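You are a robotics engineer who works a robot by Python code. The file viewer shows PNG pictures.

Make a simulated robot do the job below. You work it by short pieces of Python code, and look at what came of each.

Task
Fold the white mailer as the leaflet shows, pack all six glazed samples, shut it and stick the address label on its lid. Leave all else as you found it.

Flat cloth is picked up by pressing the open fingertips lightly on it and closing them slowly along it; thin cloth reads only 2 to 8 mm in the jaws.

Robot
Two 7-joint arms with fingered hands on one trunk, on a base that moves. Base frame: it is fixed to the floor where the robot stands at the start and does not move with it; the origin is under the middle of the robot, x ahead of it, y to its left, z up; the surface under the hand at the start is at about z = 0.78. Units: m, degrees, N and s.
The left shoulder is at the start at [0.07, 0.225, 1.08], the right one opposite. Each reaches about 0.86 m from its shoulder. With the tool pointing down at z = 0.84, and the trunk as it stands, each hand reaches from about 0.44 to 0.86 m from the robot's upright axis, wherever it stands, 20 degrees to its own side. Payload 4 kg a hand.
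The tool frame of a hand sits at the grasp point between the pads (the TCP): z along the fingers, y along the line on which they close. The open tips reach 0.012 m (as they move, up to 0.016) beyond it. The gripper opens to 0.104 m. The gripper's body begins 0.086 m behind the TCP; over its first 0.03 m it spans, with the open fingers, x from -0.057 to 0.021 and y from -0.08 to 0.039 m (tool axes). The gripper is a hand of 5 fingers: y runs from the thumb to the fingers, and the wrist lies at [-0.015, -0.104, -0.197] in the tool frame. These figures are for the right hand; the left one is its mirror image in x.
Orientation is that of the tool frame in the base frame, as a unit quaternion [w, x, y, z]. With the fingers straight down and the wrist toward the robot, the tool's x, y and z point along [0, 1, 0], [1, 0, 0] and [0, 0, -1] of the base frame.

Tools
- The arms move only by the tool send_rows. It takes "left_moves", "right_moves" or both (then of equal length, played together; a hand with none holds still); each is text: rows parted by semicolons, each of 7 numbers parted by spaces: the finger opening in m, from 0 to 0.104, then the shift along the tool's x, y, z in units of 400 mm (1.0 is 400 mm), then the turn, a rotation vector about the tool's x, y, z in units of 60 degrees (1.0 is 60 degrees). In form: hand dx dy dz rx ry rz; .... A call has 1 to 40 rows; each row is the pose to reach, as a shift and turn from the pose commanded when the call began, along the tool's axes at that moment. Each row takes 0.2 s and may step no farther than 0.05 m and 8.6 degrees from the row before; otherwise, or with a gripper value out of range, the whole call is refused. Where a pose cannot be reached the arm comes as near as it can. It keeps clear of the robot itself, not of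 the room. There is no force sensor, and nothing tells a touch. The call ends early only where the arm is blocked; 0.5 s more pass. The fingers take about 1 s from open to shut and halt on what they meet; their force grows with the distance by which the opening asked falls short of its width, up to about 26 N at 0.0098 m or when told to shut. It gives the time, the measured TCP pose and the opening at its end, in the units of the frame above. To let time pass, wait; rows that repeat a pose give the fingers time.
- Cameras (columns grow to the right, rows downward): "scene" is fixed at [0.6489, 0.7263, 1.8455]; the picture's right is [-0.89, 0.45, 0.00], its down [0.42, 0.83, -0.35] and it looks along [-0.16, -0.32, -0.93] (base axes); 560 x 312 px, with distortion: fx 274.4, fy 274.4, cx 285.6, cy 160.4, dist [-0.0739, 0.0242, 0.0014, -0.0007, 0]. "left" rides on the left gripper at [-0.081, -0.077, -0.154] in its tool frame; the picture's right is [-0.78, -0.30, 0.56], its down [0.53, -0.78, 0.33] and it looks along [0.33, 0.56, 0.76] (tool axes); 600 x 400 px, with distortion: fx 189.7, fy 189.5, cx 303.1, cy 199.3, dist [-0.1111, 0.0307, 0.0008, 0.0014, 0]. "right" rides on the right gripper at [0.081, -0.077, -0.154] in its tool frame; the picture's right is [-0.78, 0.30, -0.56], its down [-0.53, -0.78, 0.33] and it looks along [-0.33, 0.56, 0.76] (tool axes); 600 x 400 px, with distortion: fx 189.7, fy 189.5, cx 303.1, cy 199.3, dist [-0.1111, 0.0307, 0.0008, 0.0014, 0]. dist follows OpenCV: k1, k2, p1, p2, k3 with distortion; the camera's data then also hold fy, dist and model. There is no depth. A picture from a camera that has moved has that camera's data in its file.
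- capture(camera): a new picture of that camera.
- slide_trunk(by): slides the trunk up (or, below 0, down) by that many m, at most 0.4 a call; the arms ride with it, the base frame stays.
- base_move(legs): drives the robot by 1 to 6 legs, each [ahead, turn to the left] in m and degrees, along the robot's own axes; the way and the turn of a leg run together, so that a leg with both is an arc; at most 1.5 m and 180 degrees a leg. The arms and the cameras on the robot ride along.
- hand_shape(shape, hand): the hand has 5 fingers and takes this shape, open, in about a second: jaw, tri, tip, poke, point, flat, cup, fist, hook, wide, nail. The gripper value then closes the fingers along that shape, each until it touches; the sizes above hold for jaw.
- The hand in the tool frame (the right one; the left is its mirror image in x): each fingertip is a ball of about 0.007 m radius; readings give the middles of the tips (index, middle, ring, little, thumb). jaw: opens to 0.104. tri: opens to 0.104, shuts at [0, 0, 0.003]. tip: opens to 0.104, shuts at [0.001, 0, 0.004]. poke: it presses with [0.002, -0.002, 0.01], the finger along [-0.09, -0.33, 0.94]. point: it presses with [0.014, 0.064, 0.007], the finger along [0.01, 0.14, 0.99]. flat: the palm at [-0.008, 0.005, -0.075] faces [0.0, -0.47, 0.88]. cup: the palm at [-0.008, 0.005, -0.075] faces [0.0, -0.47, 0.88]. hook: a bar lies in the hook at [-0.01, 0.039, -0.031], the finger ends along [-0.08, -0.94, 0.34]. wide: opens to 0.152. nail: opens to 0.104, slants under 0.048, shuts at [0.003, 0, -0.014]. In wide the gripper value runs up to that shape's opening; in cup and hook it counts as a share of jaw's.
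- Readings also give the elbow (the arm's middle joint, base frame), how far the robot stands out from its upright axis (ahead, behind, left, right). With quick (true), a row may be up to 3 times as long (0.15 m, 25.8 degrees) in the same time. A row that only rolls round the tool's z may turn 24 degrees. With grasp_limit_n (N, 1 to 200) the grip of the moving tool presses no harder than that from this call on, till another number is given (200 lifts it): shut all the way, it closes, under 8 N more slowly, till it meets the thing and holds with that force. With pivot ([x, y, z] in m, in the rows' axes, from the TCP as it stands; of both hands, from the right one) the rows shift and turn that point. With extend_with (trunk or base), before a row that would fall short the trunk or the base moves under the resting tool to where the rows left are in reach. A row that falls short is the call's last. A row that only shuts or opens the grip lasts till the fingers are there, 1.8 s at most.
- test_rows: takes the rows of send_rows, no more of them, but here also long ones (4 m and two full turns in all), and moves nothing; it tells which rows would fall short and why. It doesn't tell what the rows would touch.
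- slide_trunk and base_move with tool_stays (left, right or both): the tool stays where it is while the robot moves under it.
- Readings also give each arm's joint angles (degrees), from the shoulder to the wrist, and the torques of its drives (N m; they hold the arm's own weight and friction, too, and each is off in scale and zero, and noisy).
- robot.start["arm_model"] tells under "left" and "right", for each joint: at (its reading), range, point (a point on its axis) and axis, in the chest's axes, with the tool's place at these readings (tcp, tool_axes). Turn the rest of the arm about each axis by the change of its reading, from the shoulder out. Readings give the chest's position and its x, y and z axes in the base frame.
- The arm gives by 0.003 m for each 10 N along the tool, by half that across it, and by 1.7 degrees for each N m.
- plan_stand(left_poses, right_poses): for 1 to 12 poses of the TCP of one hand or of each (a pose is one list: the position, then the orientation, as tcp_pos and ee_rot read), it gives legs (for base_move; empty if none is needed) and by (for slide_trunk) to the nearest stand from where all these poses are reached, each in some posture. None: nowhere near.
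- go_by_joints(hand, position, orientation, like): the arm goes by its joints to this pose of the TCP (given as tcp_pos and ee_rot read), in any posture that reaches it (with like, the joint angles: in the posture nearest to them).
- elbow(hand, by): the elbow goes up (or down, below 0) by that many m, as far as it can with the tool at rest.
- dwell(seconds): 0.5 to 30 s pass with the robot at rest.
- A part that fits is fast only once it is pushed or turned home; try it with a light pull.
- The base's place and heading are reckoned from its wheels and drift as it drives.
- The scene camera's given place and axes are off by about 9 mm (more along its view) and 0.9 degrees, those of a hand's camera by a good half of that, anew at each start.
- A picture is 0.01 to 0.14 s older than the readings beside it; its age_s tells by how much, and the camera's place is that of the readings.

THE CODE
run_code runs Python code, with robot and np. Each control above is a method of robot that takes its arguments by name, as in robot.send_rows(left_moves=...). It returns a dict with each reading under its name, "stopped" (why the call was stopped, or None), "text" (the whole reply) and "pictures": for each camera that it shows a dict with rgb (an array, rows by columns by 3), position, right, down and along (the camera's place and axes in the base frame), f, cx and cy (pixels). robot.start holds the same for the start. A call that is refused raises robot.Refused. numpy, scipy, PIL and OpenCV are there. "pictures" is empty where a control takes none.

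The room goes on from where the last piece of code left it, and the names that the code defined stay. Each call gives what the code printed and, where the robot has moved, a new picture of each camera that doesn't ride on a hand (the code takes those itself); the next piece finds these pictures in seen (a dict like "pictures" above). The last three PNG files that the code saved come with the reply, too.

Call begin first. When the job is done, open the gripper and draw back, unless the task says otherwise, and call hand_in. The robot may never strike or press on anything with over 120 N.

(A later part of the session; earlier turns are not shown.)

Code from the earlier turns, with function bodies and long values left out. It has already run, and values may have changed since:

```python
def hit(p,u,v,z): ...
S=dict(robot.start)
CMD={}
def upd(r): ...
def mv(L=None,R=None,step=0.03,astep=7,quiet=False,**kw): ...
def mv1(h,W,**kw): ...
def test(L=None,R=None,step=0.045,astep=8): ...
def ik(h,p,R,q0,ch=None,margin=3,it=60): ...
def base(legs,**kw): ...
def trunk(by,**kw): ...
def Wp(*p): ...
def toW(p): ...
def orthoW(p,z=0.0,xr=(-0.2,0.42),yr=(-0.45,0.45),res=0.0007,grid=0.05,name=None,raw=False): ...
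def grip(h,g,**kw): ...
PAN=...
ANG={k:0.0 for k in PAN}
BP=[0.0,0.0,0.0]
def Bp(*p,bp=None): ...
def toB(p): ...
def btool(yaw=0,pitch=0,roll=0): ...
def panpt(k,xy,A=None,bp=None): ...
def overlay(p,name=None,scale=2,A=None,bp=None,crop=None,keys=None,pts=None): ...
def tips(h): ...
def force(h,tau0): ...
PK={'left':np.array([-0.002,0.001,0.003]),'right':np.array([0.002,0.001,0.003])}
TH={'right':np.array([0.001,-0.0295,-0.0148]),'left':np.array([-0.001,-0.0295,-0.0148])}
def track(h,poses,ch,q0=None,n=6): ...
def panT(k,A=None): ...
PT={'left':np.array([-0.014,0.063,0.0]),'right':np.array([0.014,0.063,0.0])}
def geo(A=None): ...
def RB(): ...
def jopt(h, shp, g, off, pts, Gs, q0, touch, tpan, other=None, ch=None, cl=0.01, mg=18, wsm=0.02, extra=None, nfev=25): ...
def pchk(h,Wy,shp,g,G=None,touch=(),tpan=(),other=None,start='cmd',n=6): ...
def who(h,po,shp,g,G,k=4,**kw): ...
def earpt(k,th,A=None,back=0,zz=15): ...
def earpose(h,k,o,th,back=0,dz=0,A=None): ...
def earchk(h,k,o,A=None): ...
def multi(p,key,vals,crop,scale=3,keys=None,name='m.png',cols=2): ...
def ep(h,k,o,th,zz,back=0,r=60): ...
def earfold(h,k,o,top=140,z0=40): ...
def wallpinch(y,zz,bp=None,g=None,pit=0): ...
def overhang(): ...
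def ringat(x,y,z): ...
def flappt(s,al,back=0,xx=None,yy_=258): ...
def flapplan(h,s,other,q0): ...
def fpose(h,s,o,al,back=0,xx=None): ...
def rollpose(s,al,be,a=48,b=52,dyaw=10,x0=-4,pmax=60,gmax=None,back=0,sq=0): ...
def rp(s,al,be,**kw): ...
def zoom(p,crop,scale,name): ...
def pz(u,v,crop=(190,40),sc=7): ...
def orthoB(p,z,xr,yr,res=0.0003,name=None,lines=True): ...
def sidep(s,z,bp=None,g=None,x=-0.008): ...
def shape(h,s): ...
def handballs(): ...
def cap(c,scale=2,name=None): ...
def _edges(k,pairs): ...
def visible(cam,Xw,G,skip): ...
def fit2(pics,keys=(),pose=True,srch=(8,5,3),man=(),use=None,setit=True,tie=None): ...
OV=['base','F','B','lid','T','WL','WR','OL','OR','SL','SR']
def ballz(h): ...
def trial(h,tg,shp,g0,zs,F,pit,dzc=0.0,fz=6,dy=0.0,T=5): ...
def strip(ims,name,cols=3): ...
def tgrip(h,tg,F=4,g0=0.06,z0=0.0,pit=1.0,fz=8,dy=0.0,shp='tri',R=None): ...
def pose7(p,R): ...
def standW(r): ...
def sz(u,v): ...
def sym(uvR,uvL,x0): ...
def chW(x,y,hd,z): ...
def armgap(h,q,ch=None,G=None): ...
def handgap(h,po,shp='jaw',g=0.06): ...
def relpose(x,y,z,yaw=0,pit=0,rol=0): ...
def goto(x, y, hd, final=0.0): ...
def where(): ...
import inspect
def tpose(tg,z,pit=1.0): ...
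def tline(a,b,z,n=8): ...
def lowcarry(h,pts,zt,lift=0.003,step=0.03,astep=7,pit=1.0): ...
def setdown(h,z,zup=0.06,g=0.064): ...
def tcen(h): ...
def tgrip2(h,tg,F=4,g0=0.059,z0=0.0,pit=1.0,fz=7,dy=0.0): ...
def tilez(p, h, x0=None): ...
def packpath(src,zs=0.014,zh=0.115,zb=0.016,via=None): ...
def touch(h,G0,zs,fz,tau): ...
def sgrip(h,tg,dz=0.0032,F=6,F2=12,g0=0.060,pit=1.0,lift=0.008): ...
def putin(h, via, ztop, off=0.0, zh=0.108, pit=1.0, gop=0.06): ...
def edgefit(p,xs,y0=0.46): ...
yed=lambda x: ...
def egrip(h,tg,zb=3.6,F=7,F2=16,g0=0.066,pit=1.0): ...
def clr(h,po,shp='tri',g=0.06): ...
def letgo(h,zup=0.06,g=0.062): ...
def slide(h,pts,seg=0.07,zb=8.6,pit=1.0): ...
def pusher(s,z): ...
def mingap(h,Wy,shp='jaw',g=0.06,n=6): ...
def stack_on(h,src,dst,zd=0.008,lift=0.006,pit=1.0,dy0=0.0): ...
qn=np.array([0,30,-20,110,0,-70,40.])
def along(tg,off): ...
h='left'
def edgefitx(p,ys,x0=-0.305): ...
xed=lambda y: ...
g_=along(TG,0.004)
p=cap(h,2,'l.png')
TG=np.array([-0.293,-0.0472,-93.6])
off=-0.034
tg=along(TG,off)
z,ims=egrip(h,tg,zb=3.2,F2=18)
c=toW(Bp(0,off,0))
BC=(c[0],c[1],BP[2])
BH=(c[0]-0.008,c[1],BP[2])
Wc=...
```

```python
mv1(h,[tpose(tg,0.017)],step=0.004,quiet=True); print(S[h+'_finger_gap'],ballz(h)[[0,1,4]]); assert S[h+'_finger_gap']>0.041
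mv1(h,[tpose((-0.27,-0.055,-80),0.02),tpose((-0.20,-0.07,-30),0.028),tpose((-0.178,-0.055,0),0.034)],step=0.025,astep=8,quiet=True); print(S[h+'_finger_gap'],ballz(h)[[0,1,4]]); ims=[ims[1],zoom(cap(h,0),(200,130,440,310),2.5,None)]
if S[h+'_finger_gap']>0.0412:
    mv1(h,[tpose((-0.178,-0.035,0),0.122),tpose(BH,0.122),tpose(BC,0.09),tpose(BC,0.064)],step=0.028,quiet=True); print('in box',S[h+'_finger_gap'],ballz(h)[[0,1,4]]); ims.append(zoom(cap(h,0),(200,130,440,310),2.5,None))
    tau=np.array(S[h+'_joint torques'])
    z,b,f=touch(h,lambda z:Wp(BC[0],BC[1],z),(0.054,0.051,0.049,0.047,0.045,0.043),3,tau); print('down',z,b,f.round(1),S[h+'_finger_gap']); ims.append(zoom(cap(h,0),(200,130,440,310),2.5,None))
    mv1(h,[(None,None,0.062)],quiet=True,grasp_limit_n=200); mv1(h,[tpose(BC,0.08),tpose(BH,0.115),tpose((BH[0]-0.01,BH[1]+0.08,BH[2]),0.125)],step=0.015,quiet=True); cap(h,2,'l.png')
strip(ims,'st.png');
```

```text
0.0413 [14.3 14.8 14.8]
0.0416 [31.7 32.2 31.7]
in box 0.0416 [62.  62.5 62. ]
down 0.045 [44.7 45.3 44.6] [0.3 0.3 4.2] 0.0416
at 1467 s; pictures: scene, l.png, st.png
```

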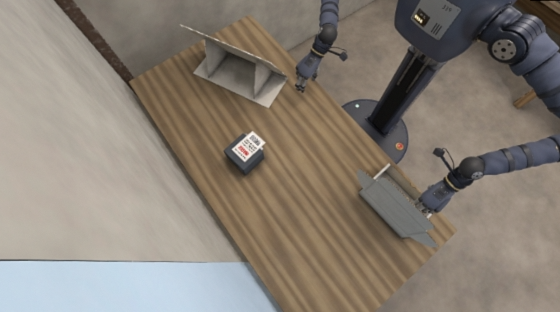

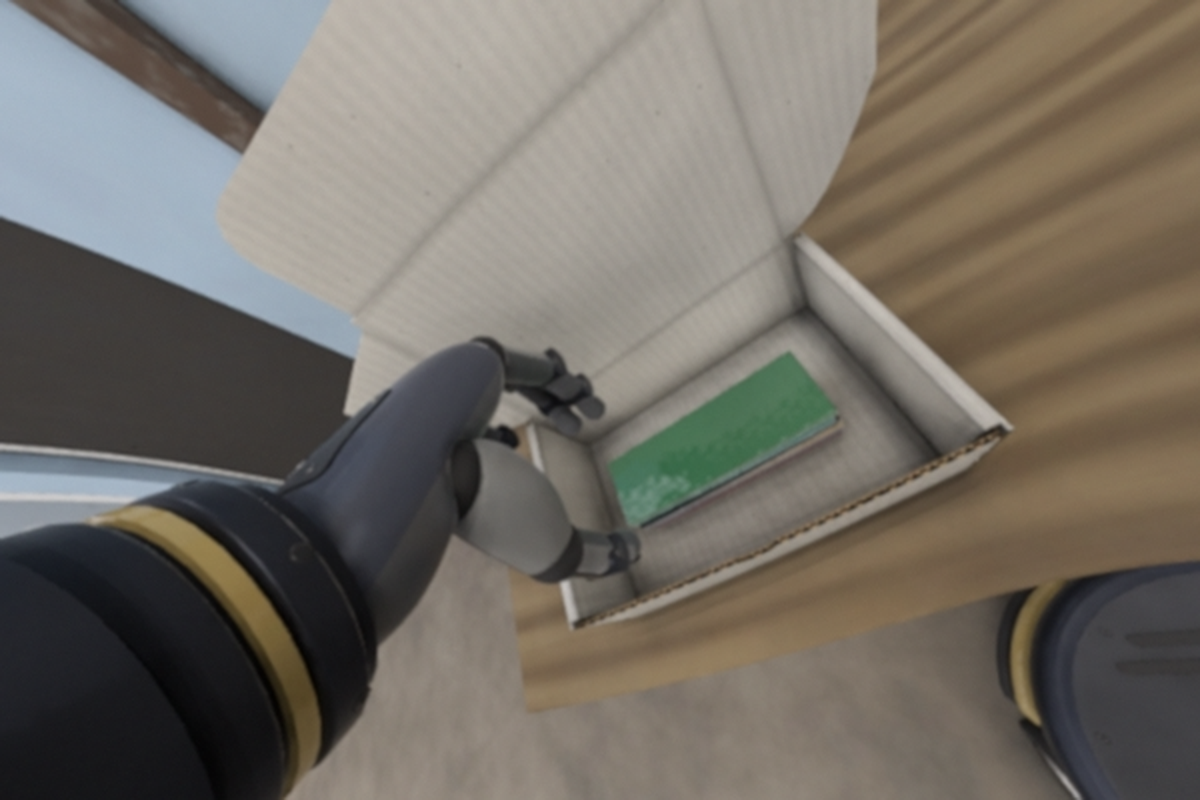

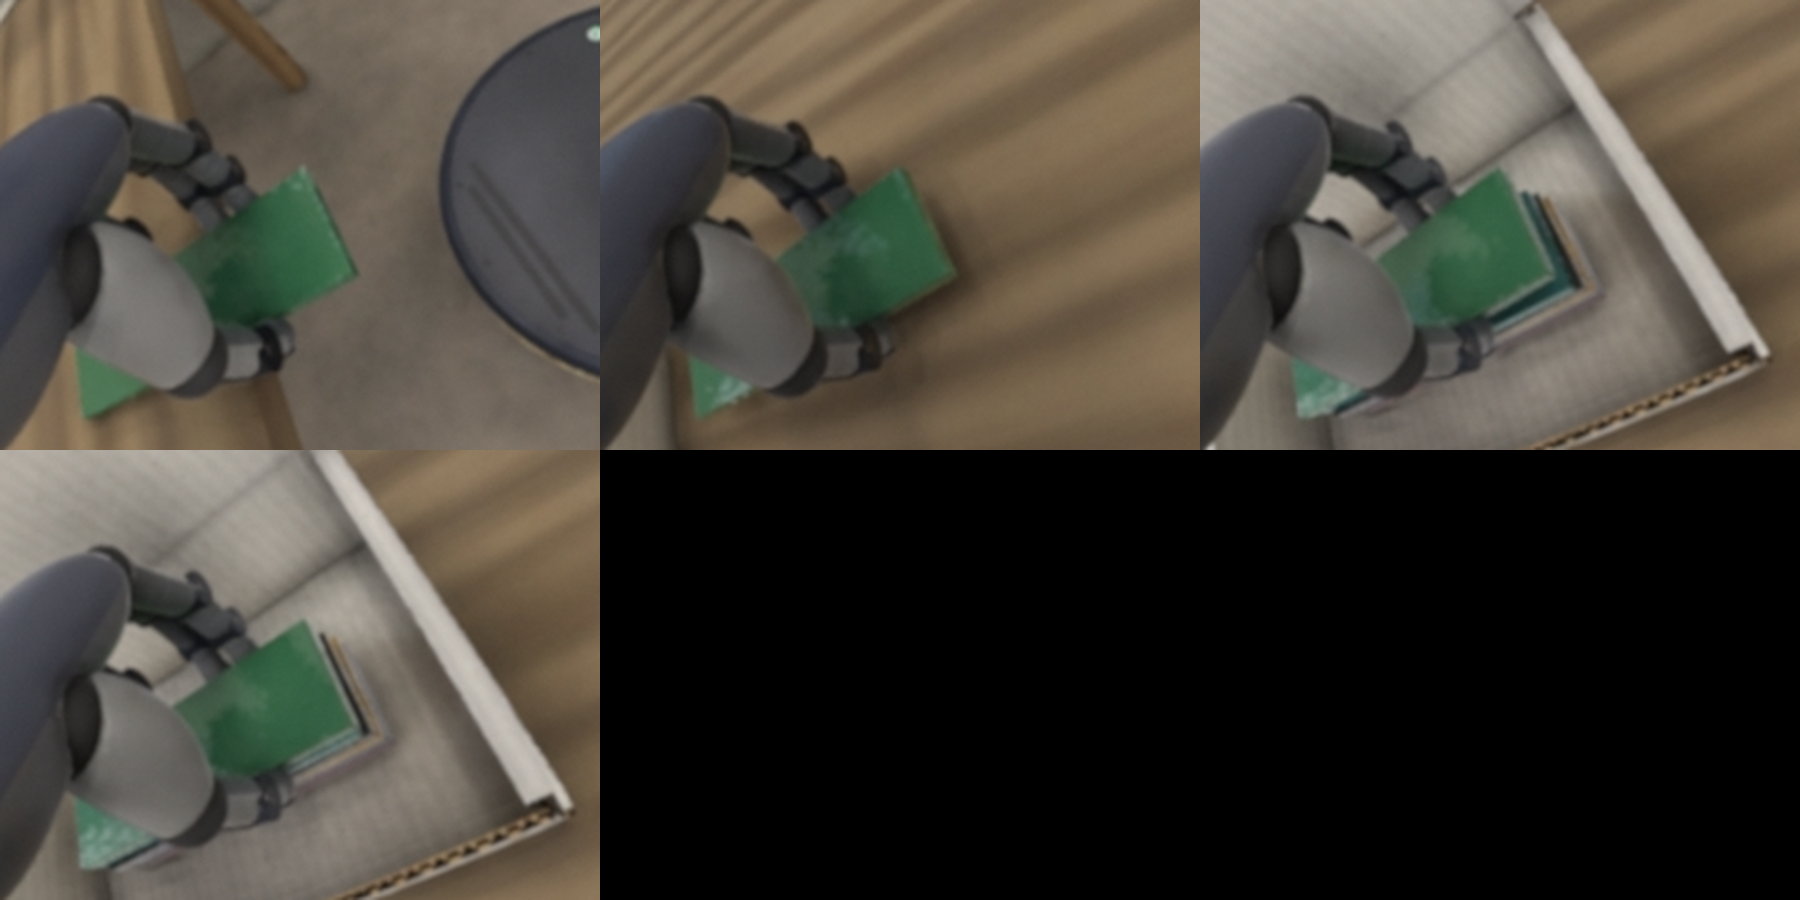

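```python
for k in ('B','lid','T','WL','F','SL'): print(k,PAN[k][:3],np.round(np.array(PAN[k][3])*1000,1).tolist())
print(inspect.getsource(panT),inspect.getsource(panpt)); print(ANG)
ps_=seen['scene']
for u,v in ((409,16),(517,107),(560,50)): print(toW(hit(ps_,u,v,0.0)))
print(TH,PT,PK)
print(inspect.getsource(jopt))
```

```text
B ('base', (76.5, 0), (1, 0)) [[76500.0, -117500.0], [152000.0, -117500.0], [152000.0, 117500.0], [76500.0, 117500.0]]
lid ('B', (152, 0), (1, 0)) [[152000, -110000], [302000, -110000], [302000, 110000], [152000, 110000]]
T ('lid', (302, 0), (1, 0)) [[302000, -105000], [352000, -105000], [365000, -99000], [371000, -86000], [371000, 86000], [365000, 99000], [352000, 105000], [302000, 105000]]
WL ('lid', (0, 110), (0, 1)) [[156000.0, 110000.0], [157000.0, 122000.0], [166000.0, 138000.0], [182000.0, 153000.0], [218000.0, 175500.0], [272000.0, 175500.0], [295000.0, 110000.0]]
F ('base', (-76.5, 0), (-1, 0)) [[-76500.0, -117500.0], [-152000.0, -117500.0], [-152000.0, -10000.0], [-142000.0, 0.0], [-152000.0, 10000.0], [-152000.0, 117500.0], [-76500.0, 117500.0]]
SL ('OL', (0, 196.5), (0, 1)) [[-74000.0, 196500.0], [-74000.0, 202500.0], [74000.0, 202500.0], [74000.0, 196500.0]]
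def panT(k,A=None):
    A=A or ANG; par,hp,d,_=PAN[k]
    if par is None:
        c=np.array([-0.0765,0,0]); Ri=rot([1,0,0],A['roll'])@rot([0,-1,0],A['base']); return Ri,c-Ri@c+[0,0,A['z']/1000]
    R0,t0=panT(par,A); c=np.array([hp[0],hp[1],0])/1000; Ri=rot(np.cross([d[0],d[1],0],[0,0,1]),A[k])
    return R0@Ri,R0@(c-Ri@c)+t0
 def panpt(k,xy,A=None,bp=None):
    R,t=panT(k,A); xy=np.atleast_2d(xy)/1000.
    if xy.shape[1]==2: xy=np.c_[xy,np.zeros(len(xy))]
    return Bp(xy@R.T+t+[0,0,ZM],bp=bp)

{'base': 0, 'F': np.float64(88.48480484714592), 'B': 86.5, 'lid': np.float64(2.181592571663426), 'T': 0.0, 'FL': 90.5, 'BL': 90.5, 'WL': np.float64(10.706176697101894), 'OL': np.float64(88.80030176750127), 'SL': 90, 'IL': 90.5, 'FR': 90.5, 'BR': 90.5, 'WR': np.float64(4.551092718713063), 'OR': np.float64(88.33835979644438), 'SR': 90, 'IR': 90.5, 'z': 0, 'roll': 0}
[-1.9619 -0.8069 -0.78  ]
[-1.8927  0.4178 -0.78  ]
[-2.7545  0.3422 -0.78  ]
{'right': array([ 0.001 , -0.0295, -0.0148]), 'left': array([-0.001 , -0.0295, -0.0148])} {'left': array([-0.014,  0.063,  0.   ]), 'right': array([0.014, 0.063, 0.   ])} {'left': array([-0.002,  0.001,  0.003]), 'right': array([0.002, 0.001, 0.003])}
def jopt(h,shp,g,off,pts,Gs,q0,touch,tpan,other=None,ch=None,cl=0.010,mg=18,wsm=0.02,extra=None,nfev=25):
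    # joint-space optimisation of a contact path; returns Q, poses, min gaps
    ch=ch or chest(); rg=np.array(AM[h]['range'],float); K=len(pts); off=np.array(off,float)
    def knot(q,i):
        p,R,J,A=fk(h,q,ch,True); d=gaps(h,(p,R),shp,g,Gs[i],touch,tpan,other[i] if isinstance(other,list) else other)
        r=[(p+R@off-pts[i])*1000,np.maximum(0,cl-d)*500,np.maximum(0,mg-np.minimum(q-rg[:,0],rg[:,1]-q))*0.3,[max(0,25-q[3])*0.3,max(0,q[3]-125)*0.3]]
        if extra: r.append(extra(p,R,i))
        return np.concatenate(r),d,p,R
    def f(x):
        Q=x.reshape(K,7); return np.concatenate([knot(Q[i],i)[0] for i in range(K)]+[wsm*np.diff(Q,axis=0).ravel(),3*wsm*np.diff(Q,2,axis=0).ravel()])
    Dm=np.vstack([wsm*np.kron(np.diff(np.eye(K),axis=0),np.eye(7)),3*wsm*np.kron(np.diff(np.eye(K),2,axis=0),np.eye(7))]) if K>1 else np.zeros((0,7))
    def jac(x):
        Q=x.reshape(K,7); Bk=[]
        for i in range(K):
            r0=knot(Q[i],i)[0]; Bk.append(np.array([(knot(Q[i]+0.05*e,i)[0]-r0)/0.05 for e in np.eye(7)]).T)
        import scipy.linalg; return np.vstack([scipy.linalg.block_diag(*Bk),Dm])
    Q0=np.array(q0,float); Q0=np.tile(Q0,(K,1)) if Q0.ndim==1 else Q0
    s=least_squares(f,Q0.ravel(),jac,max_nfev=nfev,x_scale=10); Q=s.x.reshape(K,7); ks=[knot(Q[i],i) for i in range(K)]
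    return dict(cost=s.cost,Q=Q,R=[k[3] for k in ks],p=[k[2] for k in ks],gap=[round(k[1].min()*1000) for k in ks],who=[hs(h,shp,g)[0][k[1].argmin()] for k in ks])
at 1467 s; pictures: none, as the robot has not moved
```

```python
mv1('left',[tpose((-0.22,0.2,0),0.135)],quiet=True)
trunk(0.13)
base([[-0.16,0]])
legs=goto(-0.59,0.227,0,final=0.2); print(legs)
base(legs[:2]); where()
legs=goto(-0.59,0.227,0,final=0.2); print(legs)
base(legs[:-1]); where()
```

```text
stopped None chest [-0.2126, 0.2995, 1.4298]
left p [0.1102 0.7075 1.0465] err mm [0. 0. 0.] deg 0.0 gap 0.0617 q [-8.1, 76.7, -26.7, 128.4, 21.0, -50.6, 64.7] elb [-0.2534, 0.8478, 1.3428]
right p [0.2284 0.1517 1.0089] err mm [0. 0. 0.] deg 0.0 gap 0.0632 q [-6.3, 48.4, -26.5, 127.0, 13.4, -63.4, 42.4] elb [-0.0551, -0.145, 1.205]
stopped None base [-0.3726, 0.2646, 11.7] chest [-0.372, 0.2664, 1.4307]
left p [-0.0489  0.6712  1.0478] err mm [0. 0. 0.] deg 0.0 gap 0.0617 q [-8.0, 76.7, -26.6, 128.5, 21.1, -51.0, 64.9] elb [-0.4083, 0.8121, 1.3441]
right p [0.0701 0.1178 1.0099] err mm [0. 0. 0.] deg 0.0 gap 0.0629 q [-6.3, 48.4, -26.4, 127.0, 13.5, -63.5, 42.4] elb [-0.2162, -0.1803, 1.2046]
[[0.0, 91.64], [0.3466, 0.0], [0.0, -90.09], [0.2, 0.0]]
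stopped None base [-0.4539, 0.6037, 104.4] chest [-0.4566, 0.6001, 1.4302]
left p [-0.8754  0.9056  1.0467] err mm [0. 0. 0.] deg 0.0 gap 0.0617 q [-8.0, 76.6, -26.6, 128.5, 21.1, -51.1, 64.9] elb [-1.0037, 0.5444, 1.3439]
right p [-0.3264  1.0465  1.0118] err mm [0. 0. 0.] deg 0.0 gap 0.0629 q [-6.2, 48.4, -26.5, 127.0, 13.5, -63.6, 42.4] elb [-0.0216, 0.7742, 1.2047]
stand W [-0.791  0.229] 91.1 chest z 0.65 L [-1.132  0.62   0.267] R [-0.565  0.631  0.232]
[[0.0, -91.14], [0.2, 0.0]]
stopped None base [-0.4568, 0.6014, 12.4] chest [-0.4555, 0.6019, 1.4295]
left p [-0.1382  1.0129  1.0461] err mm [0. 0. 0.] deg 0.0 gap 0.0617 q [-8.0, 76.6, -26.6, 128.5, 21.0, -51.1, 64.9] elb [-0.5001, 1.1487, 1.344]
right p [-0.0124  0.4583  1.0109] err mm [0. 0. 0.] deg 0.0 gap 0.0629 q [-6.2, 48.4, -26.4, 127.1, 13.6, -63.6, 42.4] elb [-0.2951, 0.1612, 1.2007]
stand W [-0.794  0.228] -0.9 chest z 0.649 L [-0.39   0.555  0.266] R [-0.394 -0.014  0.231]
at 1483 s; pictures: scene
```

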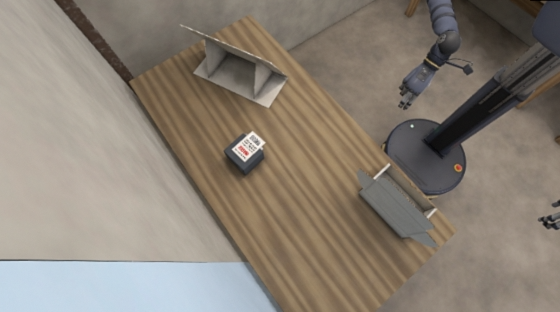

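```python
def AAd(**k): d=dict(ANG); d.update(k); return d
def wingpt(s,w,r=0.048,sl=0.105,lid=None,gap=0.0085):
    A=AAd(**{'W'+s:w,'lid':ANG['lid'] if lid is None else lid}); sy=1 if s=='L' else -1
    return panpt('W'+s,[[152+sl*1000,sy*(110+r*1000),-gap*1000]],A)[0],A
def pointpose(h,pt,yaw=0,pit=0,rol=0): R=btool(yaw,pit,rol); return (pt-R@PT[h],R)
def holdpose(h,dz=0.0,y=0.035,dep=0.042):
    sy=1 if h=='left' else -1; c=panpt('T',[[371-dep*1000,sy*y*1000,0]])[0]; return (c+[0,0,dz],btool(0,0))
print(toB(wingpt('L',0)[0]),toB(wingpt('L',90)[0]),toB(holdpose('right')[0]))
ws=np.arange(0,111,22)
for yaw in (0,-20,-35):
    sq=[pointpose('left',wingpt('L',w)[0],yaw) for w in ws]
    print('yaw',yaw,[who('left',po,'point',0,geo(AAd(WL=w)),k=3,other=None) for po,w in zip(sq,ws)][::1])
for x_ in (-0.56,-0.62,-0.68):
  for cz in (0.52,0.58,0.65):
    ch=chW(x_,0.227,0,cz); o=[]
    for hh,sq in (('left',[pointpose('left',wingpt('L',w)[0],-20) for w in ws]),('right',[holdpose('right',0.07),holdpose('right')])):
        q,e=ik(hh,*sq[0],qn,ch); b=track(hh,sq,ch,q0=q); o.append((b[0][0]==len(sq),round(b[0][1]),b[1][-1].round().tolist()))
    print(x_,cz,o)
```

```text
[0.092  0.158  0.1818] [0.0355 0.1185 0.1831] [ 0.0852 -0.035   0.254 ]
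yaw 0 [{'i1': -2, 'i2': 0, 'itip': 1}, {'i1': -1, 'itip': 0, 'i2': 1}, {'i1': 0, 'itip': 0, 'i2': 1}, {'itip': 0, 'i2': 1, 'i1': 1}, {'itip': 0, 'i2': 1, 'i1': 2}, {'itip': 0, 'i2': 1, 'i1': 2}]
yaw -20 [{'i1': -1, 'itip': 1, 'i2': 1}, {'i1': 0, 'itip': 0, 'i2': 1}, {'itip': 0, 'i1': 1, 'i2': 1}, {'itip': 0, 'i2': 1, 'i1': 2}, {'itip': 0, 'i2': 1, 'i1': 2}, {'itip': 0, 'i2': 1, 'i1': 3}]
yaw -35 [{'i1': -1, 'itip': 1, 'i2': 1}, {'i1': 0, 'itip': 0, 'i2': 1}, {'itip': 0, 'i2': 1, 'i1': 1}, {'itip': 0, 'i2': 1, 'i1': 2}, {'itip': 0, 'i2': 1, 'i1': 2}, {'itip': 0, 'i2': 1, 'i1': 3}]
-0.56 0.52 [(True, 5, [5.0, 34.0, -30.0, 139.0, 18.0, -87.0, 27.0]), (True, 3, [55.0, 23.0, -66.0, 118.0, 26.0, -103.0, 72.0])]
-0.56 0.58 [(True, 12, [-2.0, 34.0, -31.0, 132.0, 13.0, -75.0, 26.0]), (True, 3, [22.0, 6.0, -40.0, 115.0, -5.0, -100.0, 40.0])]
-0.56 0.65 [(True, 23, [-6.0, 32.0, -33.0, 121.0, 8.0, -62.0, 25.0]), (True, 15, [16.0, 7.0, -41.0, 108.0, -9.0, -88.0, 41.0])]
-0.62 0.52 [(True, 15, [14.0, 32.0, -30.0, 128.0, 23.0, -85.0, 25.0]), (True, 3, [41.0, 10.0, -44.0, 107.0, 10.0, -103.0, 46.0])]
-0.62 0.58 [(True, 22, [8.0, 32.0, -32.0, 122.0, 18.0, -74.0, 23.0]), (True, 10, [29.0, 4.0, -37.0, 103.0, -2.0, -95.0, 38.0])]
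-0.62 0.65 [(True, 32, [4.0, 30.0, -35.0, 112.0, 14.0, -62.0, 23.0]), (True, 21, [24.0, 5.0, -38.0, 97.0, -5.0, -83.0, 39.0])]
-0.68 0.52 [(True, 27, [22.0, 29.0, -31.0, 117.0, 26.0, -82.0, 21.0]), (True, 10, [42.0, 1.0, -34.0, 93.0, 4.0, -96.0, 34.0])]
-0.68 0.58 [(True, 33, [17.0, 29.0, -33.0, 111.0, 22.0, -72.0, 20.0]), (True, 17, [36.0, 2.0, -35.0, 90.0, 1.0, -88.0, 36.0])]
-0.68 0.65 [(True, 42, [14.0, 28.0, -36.0, 102.0, 19.0, -61.0, 20.0]), (True, 25, [32.0, 3.0, -36.0, 83.0, -1.0, -78.0, 37.0])]
at 1483 s; pictures: none, as the robot has not moved
```

```python
base([[0.145,0]]); where()
shape('left','point'); CMD['left'][2]=0.0; shape('right','jaw'); grip('right',0.04)
WL_=[(Bp(-0.06,0.22,0.20),btool(-20,0))]; WR_=[(Bp(-0.06,-0.20,0.20),btool(20,0))]
pchk('left',WL_,'point',0); pchk('right',WR_,'jaw',0.04); r=test(L=WL_,R=WR_); assert 'every row' in r['text']
mv(L=WL_,R=WR_)
pl=cap('left',0); pr=cap('right',0); fit2([pl,pr],keys=('lid','WL','WR','T'))
overlay(pl,'ol.png',1.5,keys=OV); overlay(pr,'or.png',1.5,keys=OV); print(S['left_fingertips'])
```

```text
stopped None base [-0.3161, 0.6319, 12.6] chest [-0.3178, 0.6323, 1.4299]
left p [0.0001 1.0437 1.0474] err mm [0. 0. 0.] deg 0.0 gap 0.0617 q [-8.0, 76.6, -26.6, 128.5, 21.0, -51.1, 64.9] elb [-0.3576, 1.1829, 1.343]
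right p [0.1267 0.4904 1.0118] err mm [0. 0. 0.] deg 0.0 gap 0.0629 q [-6.2, 48.4, -26.4, 127.1, 13.6, -63.6, 42.4] elb [-0.1514, 0.1905, 1.2041]
stand W [-0.65   0.225] -0.7 chest z 0.65 L [-0.248  0.553  0.267] R [-0.252 -0.014  0.232]
left point 0.0 [[-0.0143, 0.0668, -0.0027], [0.0105, -0.0071, -0.0554], [0.0247, -0.011, -0.057], [0.038, -0.0101, -0.063], [-0.0185, 0.0337, -0.027]]
right jaw 0.1014 [[0.006, 0.0584, 0.0034], [-0.0114, 0.0593, 0.0041], [-0.0268, 0.0507, 0.0025], [-0.0434, 0.0466, -0.0141], [-0.0005, -0.0598, 0.0019]]
gaps ['itip 70']
gaps ['m1 93']
3 rows: every row is in reach
left fingertips at the last pose, as now bent (base frame): [[0.117, 0.926, 0.979], [0.05, 0.958, 1.037], [0.05, 0.974, 1.042], [0.051, 0.986, 1.046], [0.084, 0.926, 1.006]]
right fingertips at the last pose, as now bent (base frame): [[0.168, 0.558, 0.975], [0.18, 0.545, 0.974], [0.188, 0.531, 0.977], [0.197, 0.52, 0.99], [0.127, 0.524, 0.976]]
left p [0.0544 0.9496 0.9789] err mm [ 1.3  1.9 -1.1] deg 0.3 gap 0.0 q [8.5, 54.5, -42.5, 116.5, 23.9, -50.4, 35.1] elb [-0.3087, 1.1333, 1.234]
right p [0.148  0.5374 0.9796] err mm [ 1.8 -0.8 -0.4] deg 0.1 gap 0.0412 q [4.5, 44.3, -35.6, 116.7, 21.5, -57.4, 27.8] elb [-0.1127, 0.2195, 1.1843]
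fit2 [-154.3  221.2   -1.1] {'lid': 2.1, 'WL': 10.0, 'WR': 4.4, 'T': 1.6} n 313 med px 0.33
[[-0.0141, 0.0628, -0.0004], [0.0086, -0.0065, -0.0575], [0.0254, -0.0088, -0.0637], [0.0371, -0.0097, -0.0672], [-0.0182, 0.0308, -0.0272]]
at 1490 s; pictures: scene, ol.png, or.png
```

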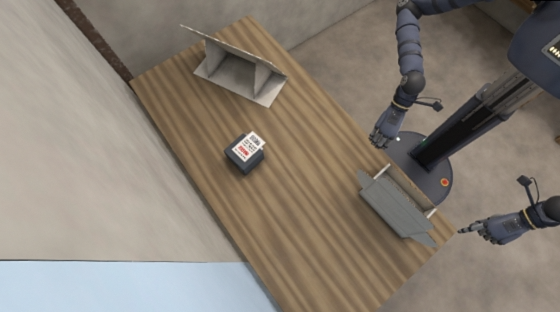

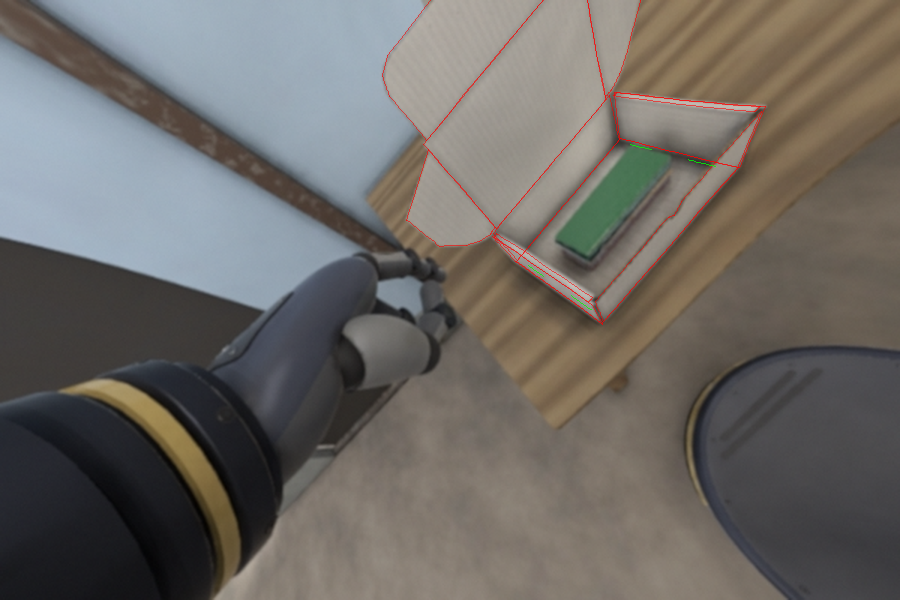

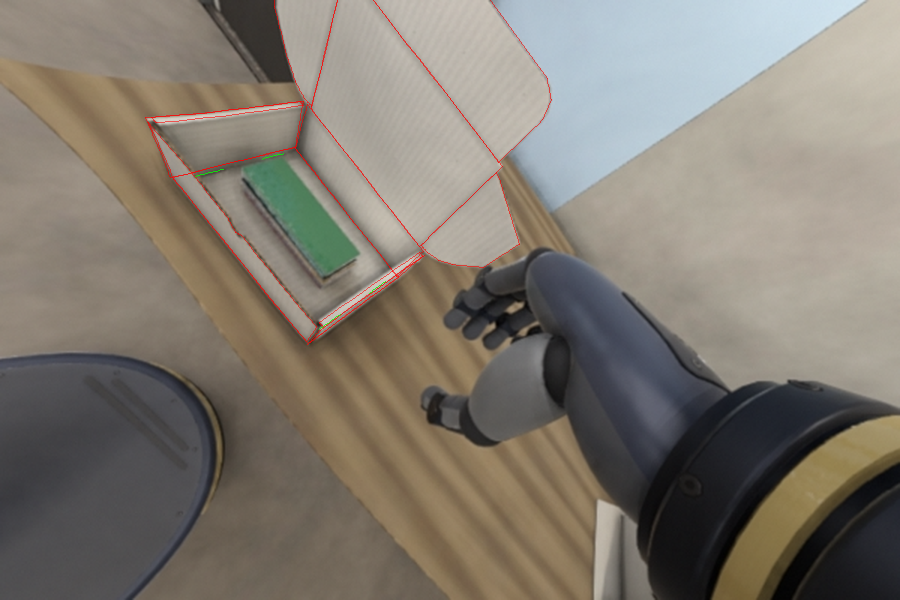

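```python
def wingarc(h,ws,r=0.05,sl=0.098,yaw=0,pit=-6,rol=35):
    s='L' if h=='left' else 'R'; sg=1 if h=='left' else -1
    return [pointpose(h,wingpt(s,w,r,sl)[0],-sg*yaw,pit,-sg*rol) for w in ws]
ws=np.arange(0,111,22); sq=wingarc('left',ws)
print([who('left',po,'point',0,geo(AAd(WL=w)),k=4) for po,w in zip(sq,ws)])
pre=wingarc('left',[-12])[0]; out_=(pre[0]+RB()@[0,0.05,0.03],pre[1])
WL_=[(Bp(0.03,0.27,0.22),pre[1]),out_,pre]
WR_=[(Bp(-0.03,-0.12,0.33),btool(10,0),0.04),holdpose('right',0.075),holdpose('right')]
pchk('left',WL_,'point',0); pchk('right',WR_,'jaw',0.04)
r=test(L=WL_+sq); r=test(R=WR_); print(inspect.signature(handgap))
```

```text
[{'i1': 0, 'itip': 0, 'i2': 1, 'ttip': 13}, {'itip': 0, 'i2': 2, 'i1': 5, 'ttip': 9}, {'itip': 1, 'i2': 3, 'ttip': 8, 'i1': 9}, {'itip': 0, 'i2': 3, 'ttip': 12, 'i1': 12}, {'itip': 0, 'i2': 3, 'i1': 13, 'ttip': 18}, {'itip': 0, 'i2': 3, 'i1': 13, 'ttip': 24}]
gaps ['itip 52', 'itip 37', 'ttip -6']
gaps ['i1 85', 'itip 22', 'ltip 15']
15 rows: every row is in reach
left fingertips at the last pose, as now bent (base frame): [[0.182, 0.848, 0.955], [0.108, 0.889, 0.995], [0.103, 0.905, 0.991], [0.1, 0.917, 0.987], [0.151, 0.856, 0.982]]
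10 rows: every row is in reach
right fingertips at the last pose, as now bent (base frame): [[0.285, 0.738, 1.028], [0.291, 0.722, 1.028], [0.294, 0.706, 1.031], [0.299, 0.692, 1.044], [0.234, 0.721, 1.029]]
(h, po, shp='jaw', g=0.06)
at 1490 s; pictures: scene
```

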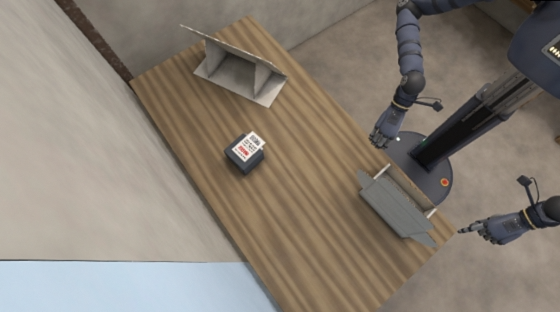

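```python
pre=wingarc('left',[3],sl=0.102)[0]; out_=(pre[0]+RB()@[0,0.05,0.035],pre[1])
WL_=[(Bp(0.03,0.27,0.22),pre[1]),out_,pre]
pchk('left',WL_,'point',0,touch=('itip','i2')); print(who('left',pre,'point',0,geo()))
mv1('right',WR_[:2]); mv1('right',WR_[2:],step=0.012,quiet=True)
mv1('right',[(None,None,0.0),(None,None,0.0)],grasp_limit_n=16,quiet=True); print(S['right_finger_gap'])
mv1('left',WL_[:2]); mv1('left',WL_[2:],step=0.012,quiet=True)
pl=cap('left',1.5,'l.png'); pr=cap('right',1.5,'r.png'); fit2([pl,pr],keys=('lid','WL','WR','T'),pose=False)
```

```text
gaps ['itip 52', 'itip 35', 'ttip 7']
{'ttip': 7, 'itip': 7, 'i2': 7, 'i1': 9}
right p [0.2606 0.7293 1.1066] err mm [ 2.9  3.6 -2.4] deg 0.2 gap 0.0412 q [40.5, 9.9, -46.5, 94.5, 9.2, -89.9, 46.8] elb [0.0316, 0.436, 1.1924]
0.0008
left p [0.1477 0.9721 0.9917] err mm [1.7 3.9 0.5] deg 0.4 gap 0.0 q [20.9, 50.3, -40.6, 89.0, 76.5, -37.0, 20.1] elb [-0.2564, 1.1226, 1.2335]
fit2 [-154.3  221.2   -1.1] {'lid': 2.0, 'WL': 7.3, 'WR': 2.2, 'T': 0.0} n 291 med px 0.60
at 1501 s; pictures: scene, l.png, r.png
```

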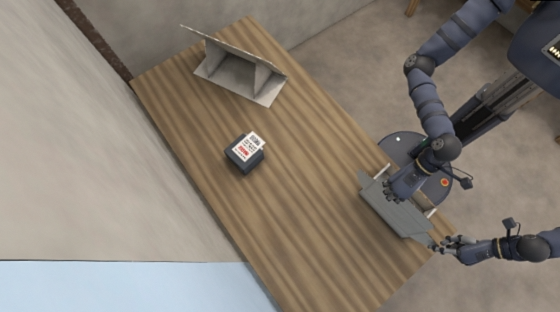

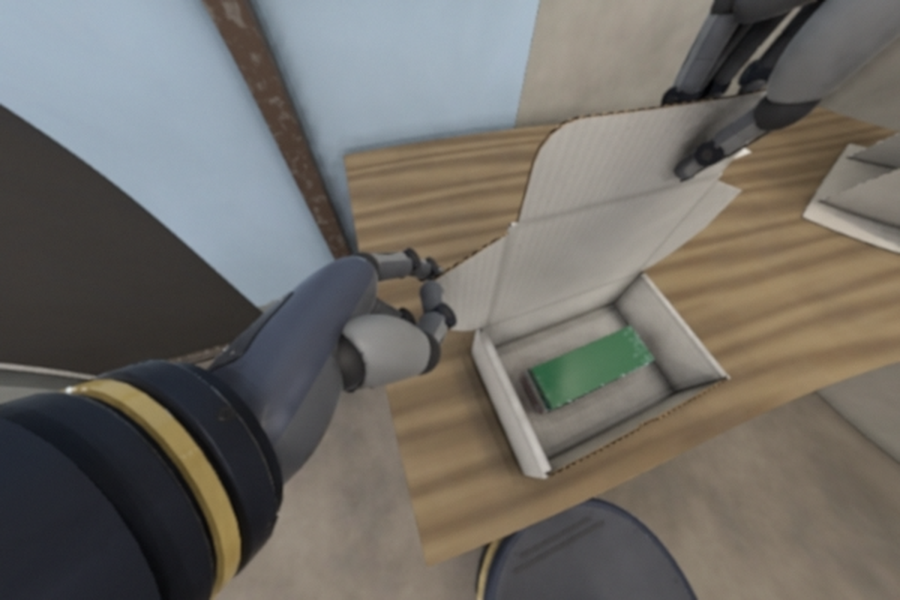

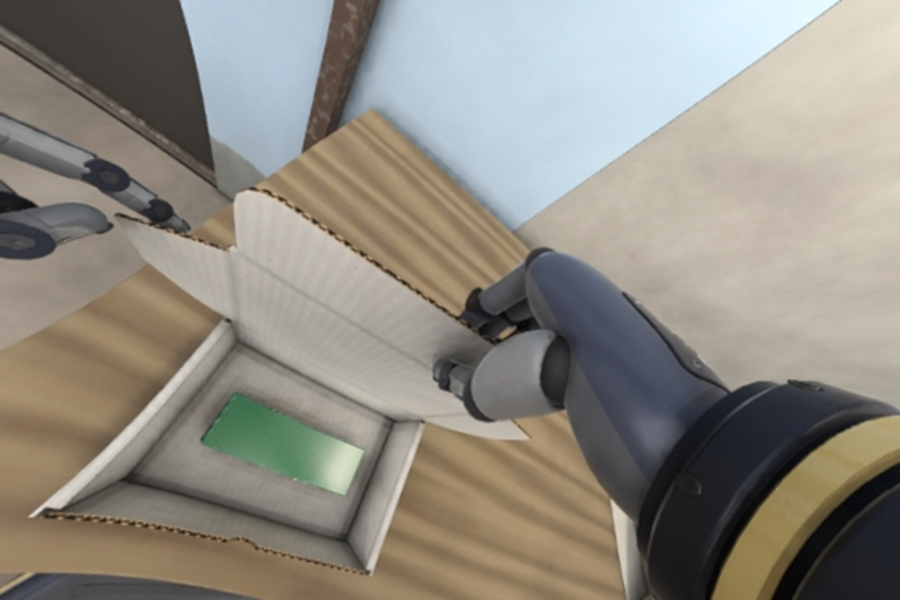

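```python
tauL=np.array(S['left_joint torques']); ims=[]
w0=3
for w1 in (35,65,100):
    mv1('left',wingarc('left',np.linspace(w0,w1,6)[1:],sl=0.100),step=0.008,quiet=True); w0=w1
    ANG['WL']=w1-3
    pl=cap('left',0); pr=cap('right',0); print(w1,'F',force('left',tauL).round(1),'tip',tips('left')[0].round(1)); fit2([pl,pr],keys=('lid','WL'))
    ims.append(zoom(pr,(0,80,400,400),1.5,None))
strip(ims,'st.png'); overlay(pl,'ol.png',1.5,keys=OV);
```

```text
35 F [ 3.1 -0.2 -1.4] tip [ 63.2 155.3 177.8]
fit2 [-152.2  221.1   -1.1] {'lid': 2.8, 'WL': 33.0} n 319 med px 0.52
65 F [ 4.   1.8 -0.2] tip [ 42.8 138.5 175.5]
fit2 [-152.3  221.2   -1. ] {'lid': 2.7, 'WL': 61.5} n 291 med px 0.46
100 F [0.4 4.9 1.9] tip [ 30.8 110.1 175.1]
fit2 [-153.7  222.1   -1.1] {'lid': 2.8, 'WL': 101.0} n 279 med px 0.52
at 1506 s; pictures: scene, st.png, ol.png
```

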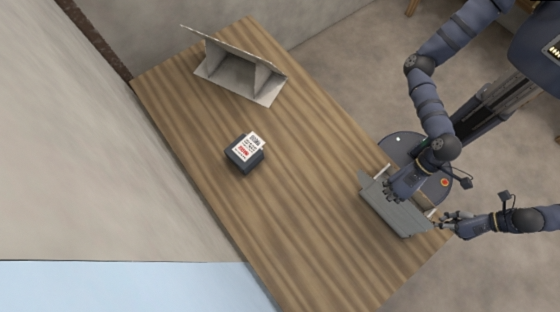

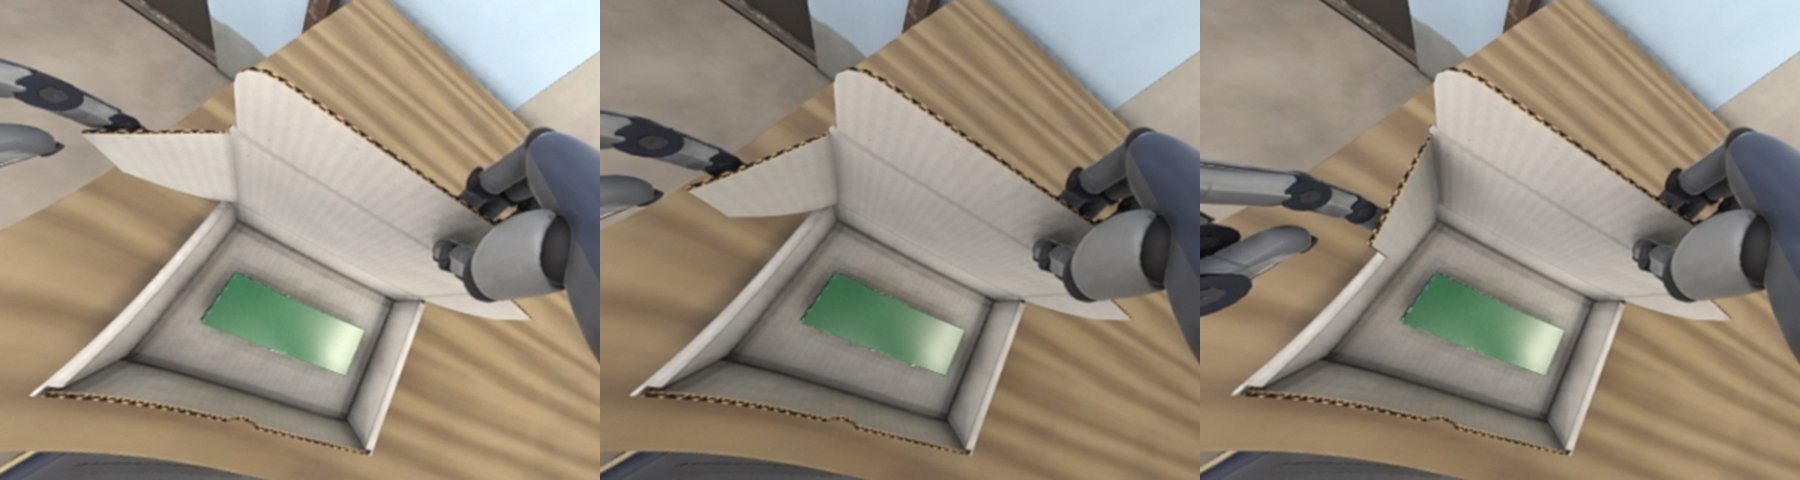

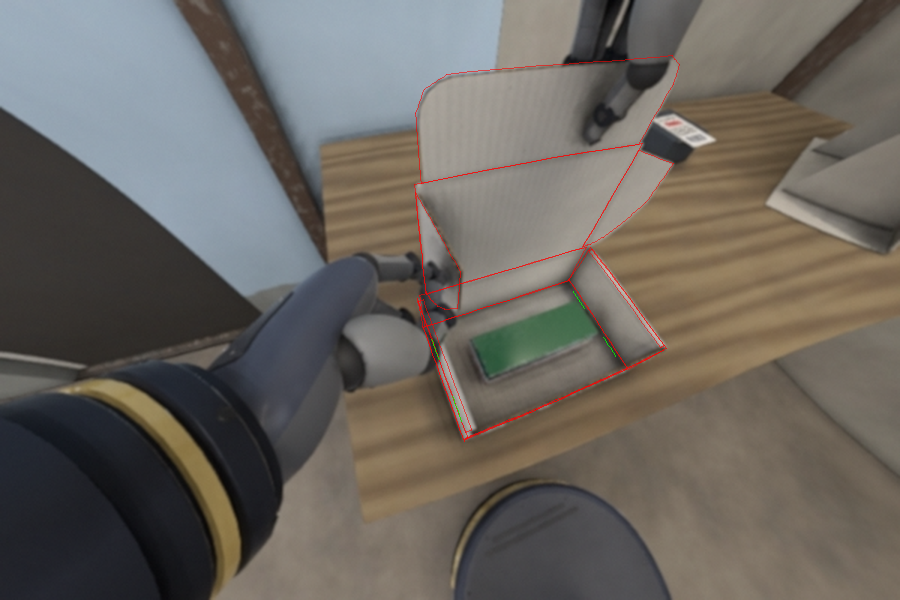

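```python
for w1 in (90,80,70,60,45):
    mv1('left',wingarc('left',[w1],sl=0.100),step=0.008,quiet=True)
    ANG['WL']=max(w1,62)
    pl=cap('left',0); pr=cap('right',0); print(w1,'F',force('left',tauL).round(1)); fit2([pl,pr],keys=('WL',),pose=False)
upd(robot.dwell(seconds=4)); pl=cap('left',0); pr=cap('right',0); fit2([pl,pr],keys=('WL',),pose=False); overlay(pr,'or.png',1.5,keys=OV);
```

```text
90 F [ 0.8  2.3 -0.1]
fit2 [-153.7  222.1   -1.1] {'WL': 91.1} n 293 med px 0.40
80 F [0.7 1.9 0.2]
fit2 [-153.7  222.1   -1.1] {'WL': 77.8} n 295 med px 0.44
70 F [1.1 0.5 0.3]
fit2 [-153.7  222.1   -1.1] {'WL': 70.2} n 291 med px 0.44
60 F [ 1.1  0.3 -0. ]
fit2 [-153.7  222.1   -1.1] {'WL': 64.9} n 285 med px 0.46
45 F [ 1.3 -1.2 -1.2]
fit2 [-153.7  222.1   -1.1] {'WL': 65.8} n 320 med px 0.52
fit2 [-153.7  222.1   -1.1] {'WL': 65.4} n 312 med px 0.50
at 1514 s; pictures: scene, or.png
```

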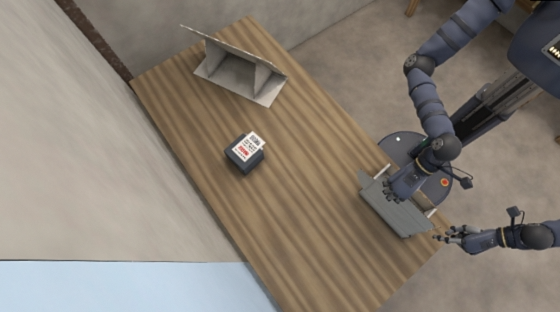

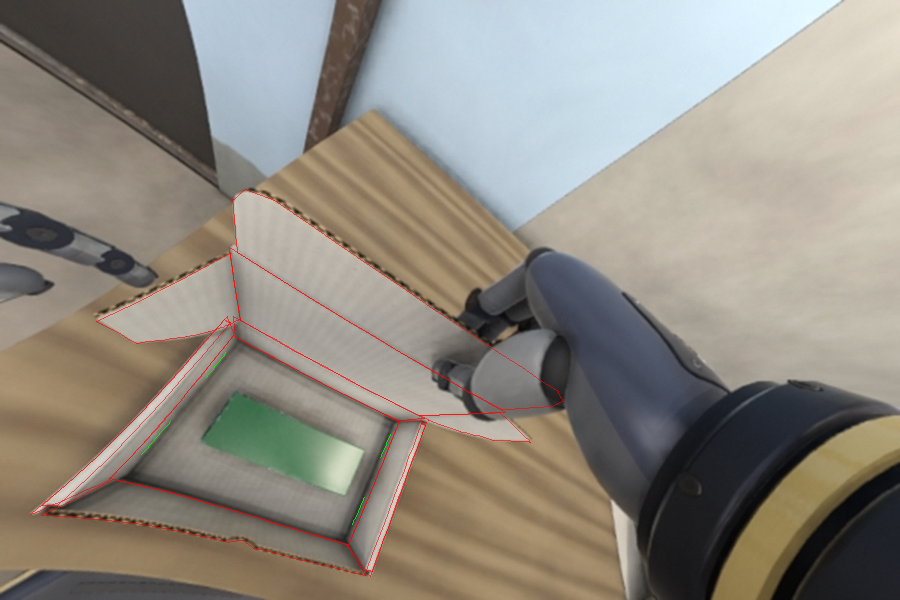

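```python
po=CMD['left']; WL_=[(po[0]+RB()@[0,0.05,0.035],po[1]),(Bp(-0.02,0.24,0.26),btool(-10,0))]
pchk('left',WL_,'point',0); mv1('left',WL_,quiet=True)
mv1('right',[(None,None,0.04)],grasp_limit_n=200,quiet=True)
WR_=[holdpose('right',0.075),(Bp(0.0,-0.22,0.31),btool(5,0,10)),(Bp(0.0,-0.26,0.24),btool(0,-6,30))]
pchk('right',WR_,'jaw',0.04); mv1('right',WR_[:1],step=0.015,quiet=True); mv1('right',WR_[1:],quiet=True)
shape('right','point'); CMD['right'][2]=0.0; shape('left','jaw'); grip('left',0.04)
pl=cap('left',0); pr=cap('right',0); fit2([pl,pr],keys=('lid','WL','WR','T'))
WL_=[(Bp(-0.01,0.14,0.34),btool(-10,0),0.04),holdpose('left',0.075),holdpose('left')]
pre=wingarc('right',[ANG['WR']-7],sl=0.103)[0]; out_=(pre[0]+RB()@[0,-0.05,0.035],pre[1]); WR_=[(Bp(0.03,-0.27,0.22),pre[1]),out_,pre]
pchk('left',WL_,'jaw',0.04); pchk('right',WR_,'point',0); r=test(L=WL_); r=test(R=WR_+wingarc('right',[30,60,100]))
```

```text
gaps ['itip 25', 'itip 67']
gaps ['ltip 15', 'itip 15', 'itip 93']
right point 0.0 [[0.0132, 0.0669, -0.0017], [-0.0101, -0.0078, -0.0568], [-0.0254, -0.0107, -0.0568], [-0.0378, -0.0097, -0.0603], [0.0178, 0.0336, -0.0285]]
left jaw 0.0954 [[-0.0061, 0.0566, 0.0029], [0.0107, 0.0548, 0.0057], [0.0283, 0.0539, 0.0007], [0.0425, 0.0476, -0.0149], [-0.0009, -0.0562, 0.0025]]
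fit2 [-153.8  221.3   -1.4] {'lid': 3.0, 'WL': 65.5, 'WR': 2.6, 'T': 0.6} n 340 med px 0.49
gaps ['i2 78', 'mtip 25', 'ltip 15']
gaps ['itip 73', 'itip 33', 'itip 7']
9 rows: every row is in reach
left fingertips at the last pose, as now bent (base frame): [[0.272, 0.794, 1.029], [0.269, 0.81, 1.029], [0.265, 0.826, 1.032], [0.265, 0.842, 1.045], [0.217, 0.788, 1.03]]
8 rows: every row is in reach
right fingertips at the last pose, as now bent (base frame): [[0.224, 0.642, 0.954], [0.174, 0.573, 0.994], [0.175, 0.558, 0.989], [0.178, 0.546, 0.986], [0.199, 0.622, 0.981]]
at 1527 s; pictures: scene
```

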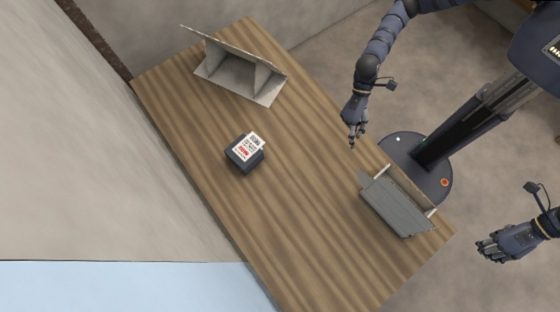

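```python
mv1('left',WL_[:2],quiet=True); mv1('left',WL_[2:],step=0.012,quiet=True)
mv1('left',[(None,None,0.0),(None,None,0.0)],grasp_limit_n=16,quiet=True); print(S['left_finger_gap'])
mv1('right',WR_[:2],quiet=True); mv1('right',WR_[2:],step=0.012,quiet=True)
tauR=np.array(S['right_joint torques']); ims=[]; w0=-4
for w1 in (35,68,100):
    mv1('right',wingarc('right',np.linspace(w0,w1,6)[1:],sl=0.100),step=0.008,quiet=True); w0=w1
    ANG['WR']=w1-2
    pl=cap('left',0); pr=cap('right',0); print(w1,'F',force('right',tauR).round(1),'tip',tips('right')[0].round(1)); fit2([pl,pr],keys=('lid','WR'))
    ims.append(zoom(pl,(200,80,600,400),1.5,None))
    assert abs(ANG['WR']-w1)<9
mv1('right',wingarc('right',[90,80,70,60,48],sl=0.100),step=0.008,quiet=True); ANG['WR']=65
pl=cap('left',0); pr=cap('right',0); fit2([pl,pr],keys=('lid','WR','WL')); strip(ims,'st.png'); overlay(pr,'or.png',1.5,keys=OV);
```

```text
0.0001
35 F [ 2.1 -1.7  1. ] tip [  66.2 -157.4  176.3]
fit2 [-153.8  220.3   -1.3] {'lid': 4.0, 'WR': 27.6} n 308 med px 0.49
68 F [ 1.  -4.   3.3] tip [  40.2 -138.9  174.8]
fit2 [-155.9  221.7   -2.3] {'lid': 3.7, 'WR': 62.9} n 298 med px 0.52
100 F [-1.3 -7.2  3.6] tip [  31.5 -110.4  173.7]
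fit2 [-156.1  221.5   -2.3] {'lid': 3.6, 'WR': 102.6} n 295 med px 0.48
fit2 [-155.8  221.6   -2.5] {'lid': 3.6, 'WR': 64.9, 'WL': 68.0} n 312 med px 0.47
at 1544 s; pictures: scene, st.png, or.png
```

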